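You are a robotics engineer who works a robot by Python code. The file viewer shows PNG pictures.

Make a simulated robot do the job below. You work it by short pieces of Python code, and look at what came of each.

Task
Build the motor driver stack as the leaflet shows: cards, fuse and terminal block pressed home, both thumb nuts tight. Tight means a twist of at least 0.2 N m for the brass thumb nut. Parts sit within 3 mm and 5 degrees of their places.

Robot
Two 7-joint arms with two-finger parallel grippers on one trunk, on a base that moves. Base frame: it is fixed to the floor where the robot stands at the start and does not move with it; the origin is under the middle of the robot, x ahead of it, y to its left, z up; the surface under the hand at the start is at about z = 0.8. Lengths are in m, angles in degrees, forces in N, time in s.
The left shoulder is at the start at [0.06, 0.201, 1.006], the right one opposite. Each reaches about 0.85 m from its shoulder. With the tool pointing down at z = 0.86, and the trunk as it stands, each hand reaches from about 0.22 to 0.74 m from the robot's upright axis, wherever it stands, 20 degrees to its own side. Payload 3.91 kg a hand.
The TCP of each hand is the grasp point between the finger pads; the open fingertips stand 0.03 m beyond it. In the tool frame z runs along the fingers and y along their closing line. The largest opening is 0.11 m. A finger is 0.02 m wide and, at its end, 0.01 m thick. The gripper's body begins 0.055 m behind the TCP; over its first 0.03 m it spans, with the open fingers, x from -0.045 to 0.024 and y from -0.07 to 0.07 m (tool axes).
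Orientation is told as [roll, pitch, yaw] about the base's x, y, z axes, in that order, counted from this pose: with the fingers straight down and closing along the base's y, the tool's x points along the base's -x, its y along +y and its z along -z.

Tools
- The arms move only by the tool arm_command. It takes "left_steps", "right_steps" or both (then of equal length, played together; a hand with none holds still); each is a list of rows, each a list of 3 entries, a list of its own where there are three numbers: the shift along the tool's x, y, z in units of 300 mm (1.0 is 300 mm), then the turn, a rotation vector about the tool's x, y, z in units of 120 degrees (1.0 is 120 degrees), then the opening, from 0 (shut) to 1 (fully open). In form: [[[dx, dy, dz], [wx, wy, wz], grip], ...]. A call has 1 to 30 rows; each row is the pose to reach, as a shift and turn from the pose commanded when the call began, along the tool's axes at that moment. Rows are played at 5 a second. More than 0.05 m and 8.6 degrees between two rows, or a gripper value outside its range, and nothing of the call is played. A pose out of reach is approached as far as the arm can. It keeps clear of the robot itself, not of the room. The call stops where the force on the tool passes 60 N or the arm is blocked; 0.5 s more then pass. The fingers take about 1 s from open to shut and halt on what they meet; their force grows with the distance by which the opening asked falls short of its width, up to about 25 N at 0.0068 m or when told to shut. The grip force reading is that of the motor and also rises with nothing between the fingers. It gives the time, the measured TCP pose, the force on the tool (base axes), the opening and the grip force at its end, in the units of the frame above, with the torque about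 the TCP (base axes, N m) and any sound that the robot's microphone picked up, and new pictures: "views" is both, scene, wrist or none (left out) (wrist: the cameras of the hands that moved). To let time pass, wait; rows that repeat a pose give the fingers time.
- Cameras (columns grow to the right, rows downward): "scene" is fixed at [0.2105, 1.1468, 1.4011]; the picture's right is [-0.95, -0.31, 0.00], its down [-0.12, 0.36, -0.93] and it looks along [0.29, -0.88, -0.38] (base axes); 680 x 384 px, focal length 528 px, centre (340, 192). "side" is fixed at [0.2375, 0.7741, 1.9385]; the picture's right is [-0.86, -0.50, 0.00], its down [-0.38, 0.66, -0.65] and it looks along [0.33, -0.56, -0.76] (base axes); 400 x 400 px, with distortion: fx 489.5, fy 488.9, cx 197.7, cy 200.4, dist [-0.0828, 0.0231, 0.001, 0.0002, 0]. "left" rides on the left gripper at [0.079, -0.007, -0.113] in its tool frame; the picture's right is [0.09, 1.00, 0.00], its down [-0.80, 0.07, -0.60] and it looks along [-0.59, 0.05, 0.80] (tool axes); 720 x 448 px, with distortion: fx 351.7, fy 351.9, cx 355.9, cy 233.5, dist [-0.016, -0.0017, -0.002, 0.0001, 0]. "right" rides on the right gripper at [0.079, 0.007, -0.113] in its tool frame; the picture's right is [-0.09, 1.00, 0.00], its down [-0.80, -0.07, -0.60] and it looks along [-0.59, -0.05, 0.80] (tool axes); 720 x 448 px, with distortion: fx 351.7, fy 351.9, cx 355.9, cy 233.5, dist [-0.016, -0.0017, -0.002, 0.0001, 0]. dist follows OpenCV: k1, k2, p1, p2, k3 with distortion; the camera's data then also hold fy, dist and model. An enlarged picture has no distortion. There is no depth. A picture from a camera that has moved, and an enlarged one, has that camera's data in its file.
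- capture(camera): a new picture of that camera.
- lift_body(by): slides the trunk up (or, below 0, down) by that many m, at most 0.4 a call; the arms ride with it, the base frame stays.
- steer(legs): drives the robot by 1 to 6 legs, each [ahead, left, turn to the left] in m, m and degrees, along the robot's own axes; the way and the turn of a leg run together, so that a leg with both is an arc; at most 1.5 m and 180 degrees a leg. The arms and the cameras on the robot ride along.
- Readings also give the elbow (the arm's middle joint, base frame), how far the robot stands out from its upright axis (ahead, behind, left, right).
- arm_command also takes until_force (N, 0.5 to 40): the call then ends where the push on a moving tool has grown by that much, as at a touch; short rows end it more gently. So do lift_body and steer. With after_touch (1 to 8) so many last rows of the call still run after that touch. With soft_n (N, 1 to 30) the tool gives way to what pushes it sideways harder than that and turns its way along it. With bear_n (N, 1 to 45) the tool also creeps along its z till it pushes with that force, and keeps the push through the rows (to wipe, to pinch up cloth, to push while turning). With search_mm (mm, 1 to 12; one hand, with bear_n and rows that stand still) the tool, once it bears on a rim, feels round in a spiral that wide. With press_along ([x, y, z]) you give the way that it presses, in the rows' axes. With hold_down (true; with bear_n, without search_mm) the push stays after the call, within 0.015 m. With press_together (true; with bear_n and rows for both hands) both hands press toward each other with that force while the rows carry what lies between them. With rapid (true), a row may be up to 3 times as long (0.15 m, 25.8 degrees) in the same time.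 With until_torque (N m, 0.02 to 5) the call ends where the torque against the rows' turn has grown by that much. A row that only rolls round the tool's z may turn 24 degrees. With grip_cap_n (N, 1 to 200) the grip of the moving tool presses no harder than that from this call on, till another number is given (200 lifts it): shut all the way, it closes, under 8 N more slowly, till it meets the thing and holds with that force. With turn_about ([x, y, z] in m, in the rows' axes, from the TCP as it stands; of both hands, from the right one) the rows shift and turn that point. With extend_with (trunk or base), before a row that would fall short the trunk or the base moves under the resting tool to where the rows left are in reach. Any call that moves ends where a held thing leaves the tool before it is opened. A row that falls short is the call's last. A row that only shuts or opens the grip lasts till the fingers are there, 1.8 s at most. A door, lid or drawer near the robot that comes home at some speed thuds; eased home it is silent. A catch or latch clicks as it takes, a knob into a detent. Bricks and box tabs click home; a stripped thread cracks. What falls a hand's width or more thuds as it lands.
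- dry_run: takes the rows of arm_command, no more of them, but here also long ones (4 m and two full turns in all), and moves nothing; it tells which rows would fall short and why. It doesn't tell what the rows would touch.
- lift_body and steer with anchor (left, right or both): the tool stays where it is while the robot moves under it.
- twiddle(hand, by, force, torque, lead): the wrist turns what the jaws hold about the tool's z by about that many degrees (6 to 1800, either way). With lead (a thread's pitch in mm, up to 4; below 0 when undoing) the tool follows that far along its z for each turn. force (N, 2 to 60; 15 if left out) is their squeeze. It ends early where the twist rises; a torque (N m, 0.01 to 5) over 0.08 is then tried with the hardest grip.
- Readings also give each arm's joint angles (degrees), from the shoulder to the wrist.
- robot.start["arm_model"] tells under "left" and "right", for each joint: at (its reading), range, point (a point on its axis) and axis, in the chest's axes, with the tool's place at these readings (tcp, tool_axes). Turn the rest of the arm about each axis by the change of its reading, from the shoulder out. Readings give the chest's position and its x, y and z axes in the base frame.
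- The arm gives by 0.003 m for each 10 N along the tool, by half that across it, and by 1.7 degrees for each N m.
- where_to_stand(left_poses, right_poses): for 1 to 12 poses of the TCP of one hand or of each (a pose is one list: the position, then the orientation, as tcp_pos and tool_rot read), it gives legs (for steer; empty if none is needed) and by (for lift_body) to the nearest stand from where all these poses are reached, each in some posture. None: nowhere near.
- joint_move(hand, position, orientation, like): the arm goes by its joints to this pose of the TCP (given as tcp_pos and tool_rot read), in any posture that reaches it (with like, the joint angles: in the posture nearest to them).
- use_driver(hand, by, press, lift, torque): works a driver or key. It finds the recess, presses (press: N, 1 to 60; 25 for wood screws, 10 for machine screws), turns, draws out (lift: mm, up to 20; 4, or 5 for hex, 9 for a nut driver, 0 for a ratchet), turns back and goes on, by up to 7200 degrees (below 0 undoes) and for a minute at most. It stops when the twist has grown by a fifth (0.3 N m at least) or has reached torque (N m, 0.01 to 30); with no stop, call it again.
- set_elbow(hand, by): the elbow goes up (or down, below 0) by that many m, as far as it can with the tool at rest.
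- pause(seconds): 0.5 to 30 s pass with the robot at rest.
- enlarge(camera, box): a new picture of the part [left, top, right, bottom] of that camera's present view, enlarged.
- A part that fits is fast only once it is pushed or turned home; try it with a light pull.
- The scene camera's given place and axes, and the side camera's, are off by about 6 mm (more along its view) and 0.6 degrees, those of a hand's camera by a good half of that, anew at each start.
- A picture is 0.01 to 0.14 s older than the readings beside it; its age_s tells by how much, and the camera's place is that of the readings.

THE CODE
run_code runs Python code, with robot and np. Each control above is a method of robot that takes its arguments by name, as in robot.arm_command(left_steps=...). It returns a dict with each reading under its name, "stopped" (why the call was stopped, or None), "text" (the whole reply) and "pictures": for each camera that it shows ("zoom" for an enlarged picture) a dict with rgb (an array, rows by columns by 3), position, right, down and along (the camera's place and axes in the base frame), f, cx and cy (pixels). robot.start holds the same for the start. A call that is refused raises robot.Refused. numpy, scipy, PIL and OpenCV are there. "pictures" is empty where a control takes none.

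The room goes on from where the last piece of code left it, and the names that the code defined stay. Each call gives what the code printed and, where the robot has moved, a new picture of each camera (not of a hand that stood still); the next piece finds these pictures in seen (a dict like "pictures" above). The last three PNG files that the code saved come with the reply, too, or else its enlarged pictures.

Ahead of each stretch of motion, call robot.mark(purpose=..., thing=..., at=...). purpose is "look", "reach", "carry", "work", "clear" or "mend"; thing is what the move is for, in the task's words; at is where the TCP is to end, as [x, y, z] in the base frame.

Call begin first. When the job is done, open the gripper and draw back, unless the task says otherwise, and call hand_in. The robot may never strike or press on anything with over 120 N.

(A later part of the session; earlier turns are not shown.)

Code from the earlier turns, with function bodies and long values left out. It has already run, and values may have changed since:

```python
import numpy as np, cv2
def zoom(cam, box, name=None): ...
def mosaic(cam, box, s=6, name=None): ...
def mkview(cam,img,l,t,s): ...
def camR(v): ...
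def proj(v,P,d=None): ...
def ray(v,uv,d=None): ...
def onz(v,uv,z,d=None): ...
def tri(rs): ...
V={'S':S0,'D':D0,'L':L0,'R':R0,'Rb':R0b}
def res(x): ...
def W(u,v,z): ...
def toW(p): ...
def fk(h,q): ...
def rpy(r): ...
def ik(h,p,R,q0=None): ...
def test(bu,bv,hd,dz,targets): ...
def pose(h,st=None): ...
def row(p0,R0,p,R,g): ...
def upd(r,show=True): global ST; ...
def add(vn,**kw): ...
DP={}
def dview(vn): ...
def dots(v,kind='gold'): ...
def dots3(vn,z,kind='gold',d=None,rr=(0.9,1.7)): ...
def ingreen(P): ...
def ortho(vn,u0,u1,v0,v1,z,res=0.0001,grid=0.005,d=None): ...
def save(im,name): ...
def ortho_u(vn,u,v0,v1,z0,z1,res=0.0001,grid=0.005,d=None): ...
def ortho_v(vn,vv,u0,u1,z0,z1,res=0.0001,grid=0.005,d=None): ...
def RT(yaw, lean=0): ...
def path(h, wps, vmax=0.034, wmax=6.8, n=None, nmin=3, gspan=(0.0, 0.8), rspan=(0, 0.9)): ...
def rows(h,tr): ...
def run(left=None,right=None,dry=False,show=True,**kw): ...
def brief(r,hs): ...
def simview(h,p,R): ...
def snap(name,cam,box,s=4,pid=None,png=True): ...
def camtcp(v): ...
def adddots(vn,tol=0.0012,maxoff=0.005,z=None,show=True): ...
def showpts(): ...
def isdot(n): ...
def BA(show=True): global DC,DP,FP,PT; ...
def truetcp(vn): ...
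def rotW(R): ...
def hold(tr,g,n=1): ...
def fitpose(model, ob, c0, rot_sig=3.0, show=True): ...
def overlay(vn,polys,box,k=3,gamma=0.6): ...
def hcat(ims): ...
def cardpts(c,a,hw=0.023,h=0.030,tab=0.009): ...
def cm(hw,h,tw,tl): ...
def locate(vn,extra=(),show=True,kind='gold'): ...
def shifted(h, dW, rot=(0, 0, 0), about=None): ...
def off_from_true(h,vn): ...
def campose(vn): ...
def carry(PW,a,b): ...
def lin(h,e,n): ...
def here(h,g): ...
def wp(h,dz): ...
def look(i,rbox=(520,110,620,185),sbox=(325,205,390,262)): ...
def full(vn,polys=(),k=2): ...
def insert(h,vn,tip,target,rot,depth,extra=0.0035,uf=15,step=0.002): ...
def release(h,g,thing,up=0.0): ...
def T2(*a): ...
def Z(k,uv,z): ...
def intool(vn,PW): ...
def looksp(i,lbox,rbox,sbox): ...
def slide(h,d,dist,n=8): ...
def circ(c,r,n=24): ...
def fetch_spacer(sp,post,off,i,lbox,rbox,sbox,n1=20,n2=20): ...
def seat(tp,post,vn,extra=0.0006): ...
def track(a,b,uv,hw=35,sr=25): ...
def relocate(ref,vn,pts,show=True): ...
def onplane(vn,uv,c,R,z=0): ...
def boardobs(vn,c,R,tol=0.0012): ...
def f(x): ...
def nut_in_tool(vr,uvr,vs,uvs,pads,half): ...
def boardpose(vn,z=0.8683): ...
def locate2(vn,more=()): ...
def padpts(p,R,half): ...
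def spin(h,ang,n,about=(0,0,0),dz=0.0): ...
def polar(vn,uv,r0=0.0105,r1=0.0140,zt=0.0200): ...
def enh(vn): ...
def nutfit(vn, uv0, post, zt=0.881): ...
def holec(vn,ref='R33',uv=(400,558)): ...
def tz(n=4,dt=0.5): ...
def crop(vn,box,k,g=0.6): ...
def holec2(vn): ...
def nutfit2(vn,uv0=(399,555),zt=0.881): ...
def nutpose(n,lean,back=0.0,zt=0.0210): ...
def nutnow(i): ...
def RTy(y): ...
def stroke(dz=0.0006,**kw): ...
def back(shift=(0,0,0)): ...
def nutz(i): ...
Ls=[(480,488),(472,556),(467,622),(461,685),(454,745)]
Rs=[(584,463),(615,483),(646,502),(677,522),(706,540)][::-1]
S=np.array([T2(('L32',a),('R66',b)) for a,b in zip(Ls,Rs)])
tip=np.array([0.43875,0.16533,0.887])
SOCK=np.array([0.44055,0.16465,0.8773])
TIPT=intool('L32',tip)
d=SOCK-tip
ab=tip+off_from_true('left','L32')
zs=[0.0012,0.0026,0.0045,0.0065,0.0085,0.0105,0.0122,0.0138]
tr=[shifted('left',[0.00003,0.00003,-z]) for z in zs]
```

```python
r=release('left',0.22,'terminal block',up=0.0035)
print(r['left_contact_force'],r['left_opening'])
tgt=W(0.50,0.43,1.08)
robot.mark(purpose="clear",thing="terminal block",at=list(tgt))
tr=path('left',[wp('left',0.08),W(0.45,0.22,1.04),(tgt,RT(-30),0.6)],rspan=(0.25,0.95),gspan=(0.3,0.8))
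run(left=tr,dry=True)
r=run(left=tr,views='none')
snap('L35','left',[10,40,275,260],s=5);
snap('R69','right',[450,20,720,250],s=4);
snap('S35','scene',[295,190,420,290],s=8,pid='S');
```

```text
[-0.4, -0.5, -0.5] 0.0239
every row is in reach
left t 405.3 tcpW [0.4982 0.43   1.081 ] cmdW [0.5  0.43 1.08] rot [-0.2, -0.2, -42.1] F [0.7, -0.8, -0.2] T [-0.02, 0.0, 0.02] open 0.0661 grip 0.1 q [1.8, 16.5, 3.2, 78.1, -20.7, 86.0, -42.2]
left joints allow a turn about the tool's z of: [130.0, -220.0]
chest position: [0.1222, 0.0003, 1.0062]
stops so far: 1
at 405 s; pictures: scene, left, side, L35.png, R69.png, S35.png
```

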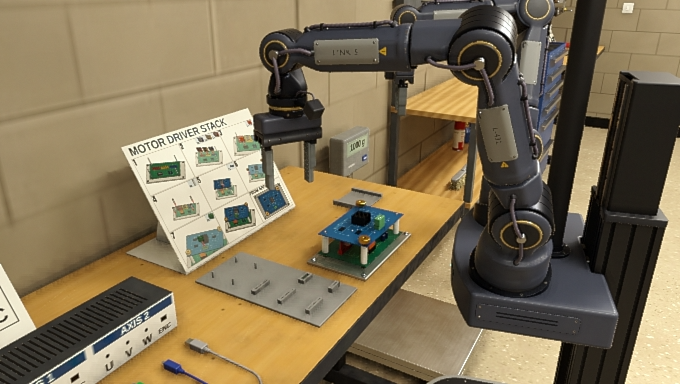

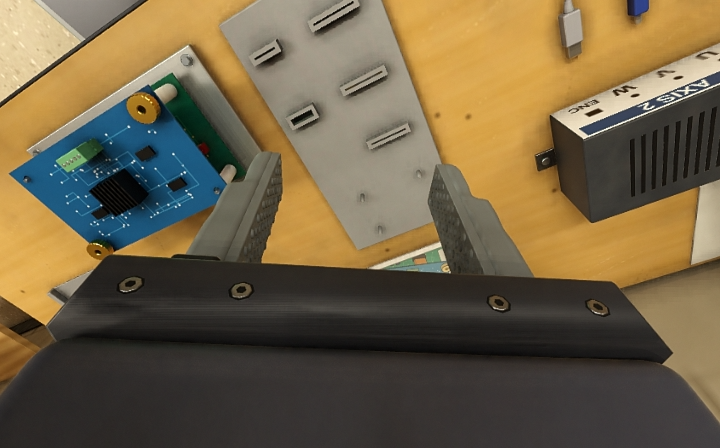

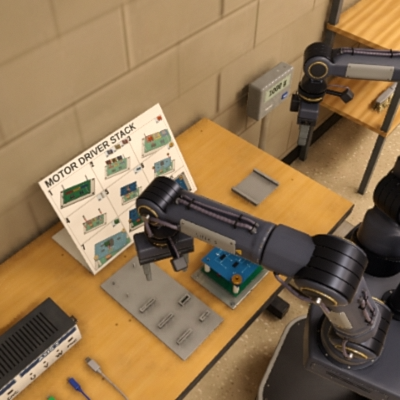

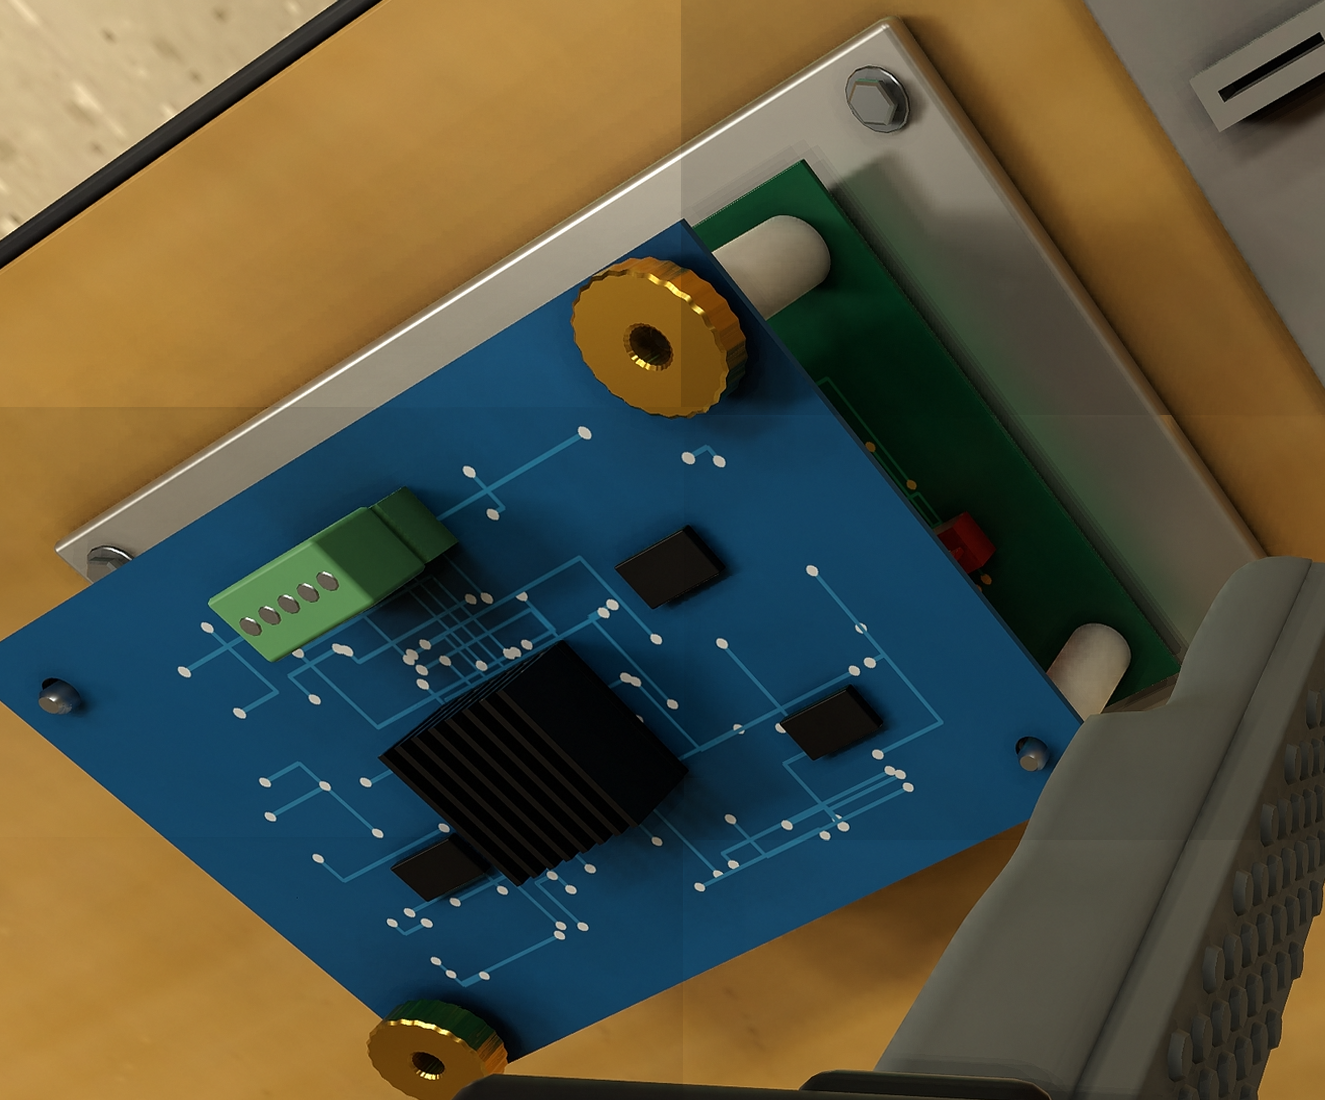

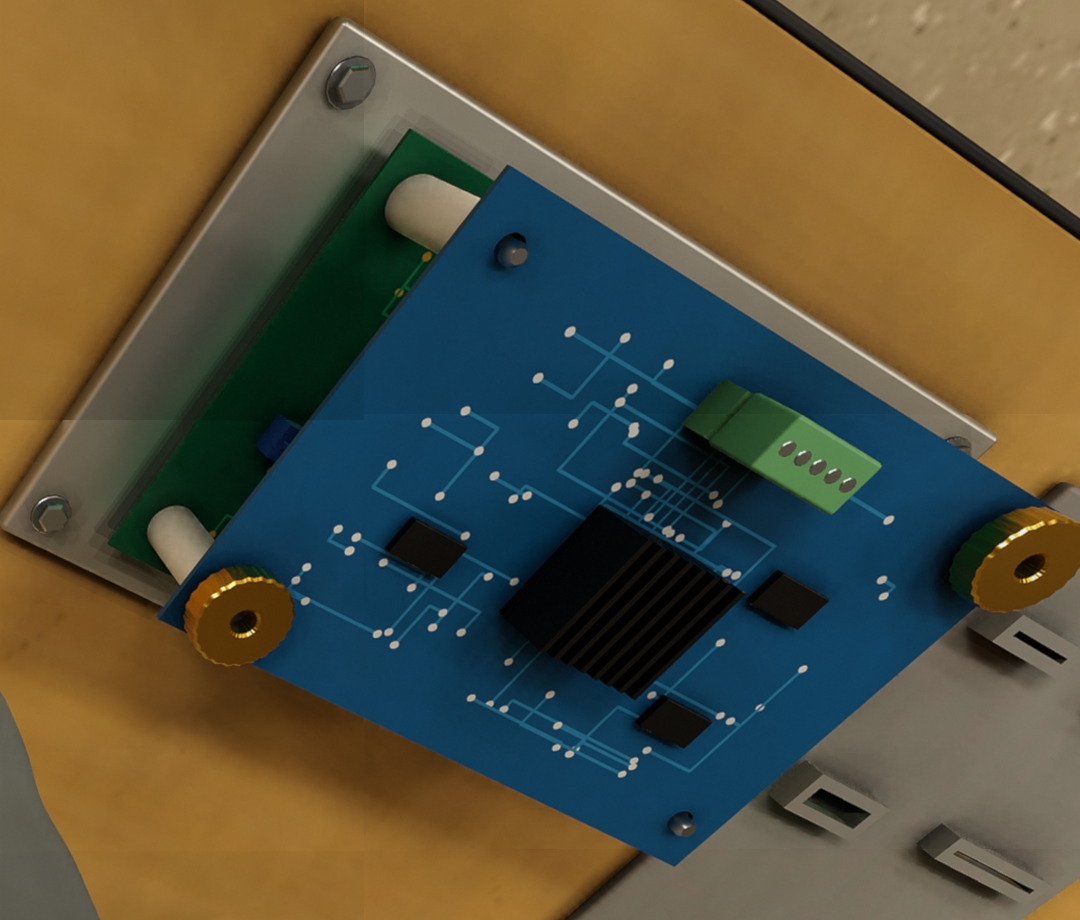

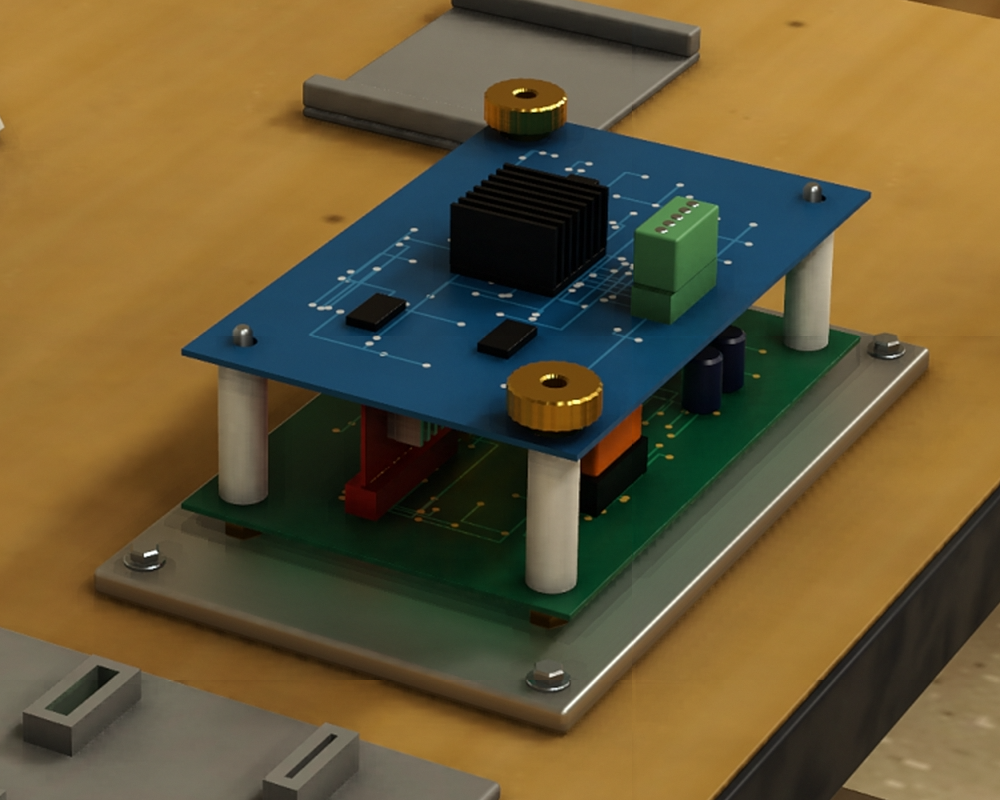

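```python
for n in ('L35','R69'):
    DP[n]=np.zeros(6); locate2(n)
print('nut C',T2(('L35',(649,347)),('R69',(1031,568))))
print('nut B',T2(('L35',(428,1064)),('R69',(245,623))))
Ls=[(327,581),(308,593),(289,604),(269,616),(250,627)]; Rs=[(787,448),(803,457),(818,466),(833,475),(848,484)][::-1]
S=np.array([T2(('L35',a),('R69',b)) for a,b in zip(Ls,Rs)]); print(S.round(4),S.mean(0))
snap('S36','scene',[115,105,300,280],s=6,pid='S');
```

```text
L35 40 pts rms 0.26 dp [ 0.31  0.92 -1.15] [0.13 0.13 0.03]
40 white
R69 40 pts rms 0.21 dp [-1.86 -0.11 -1.29] [-0.05 -0.01 -0.1 ]
40 white
nut C [0.4354 0.2503 0.881 ]
nut B [0.5333 0.0799 0.8808]
[[0.4404 0.1747 0.8945]
 [0.4405 0.1696 0.8945]
 [0.4404 0.1645 0.8944]
 [0.4405 0.1593 0.8946]
 [0.4405 0.1542 0.8945]] [0.4405 0.1645 0.8945]
at 405 s; pictures: S36.png
```

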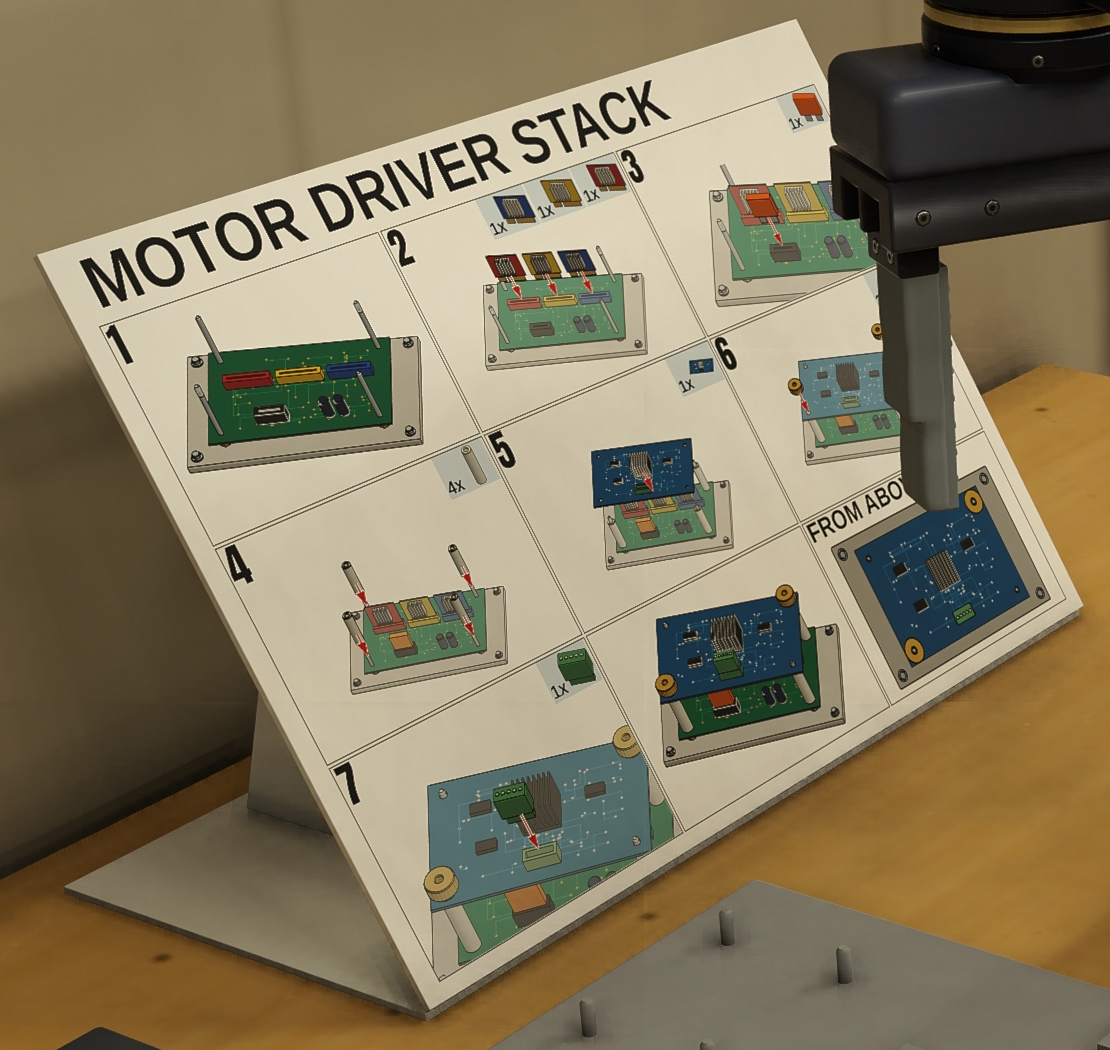

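Request:
hand_in()

```text
Handed in.
```

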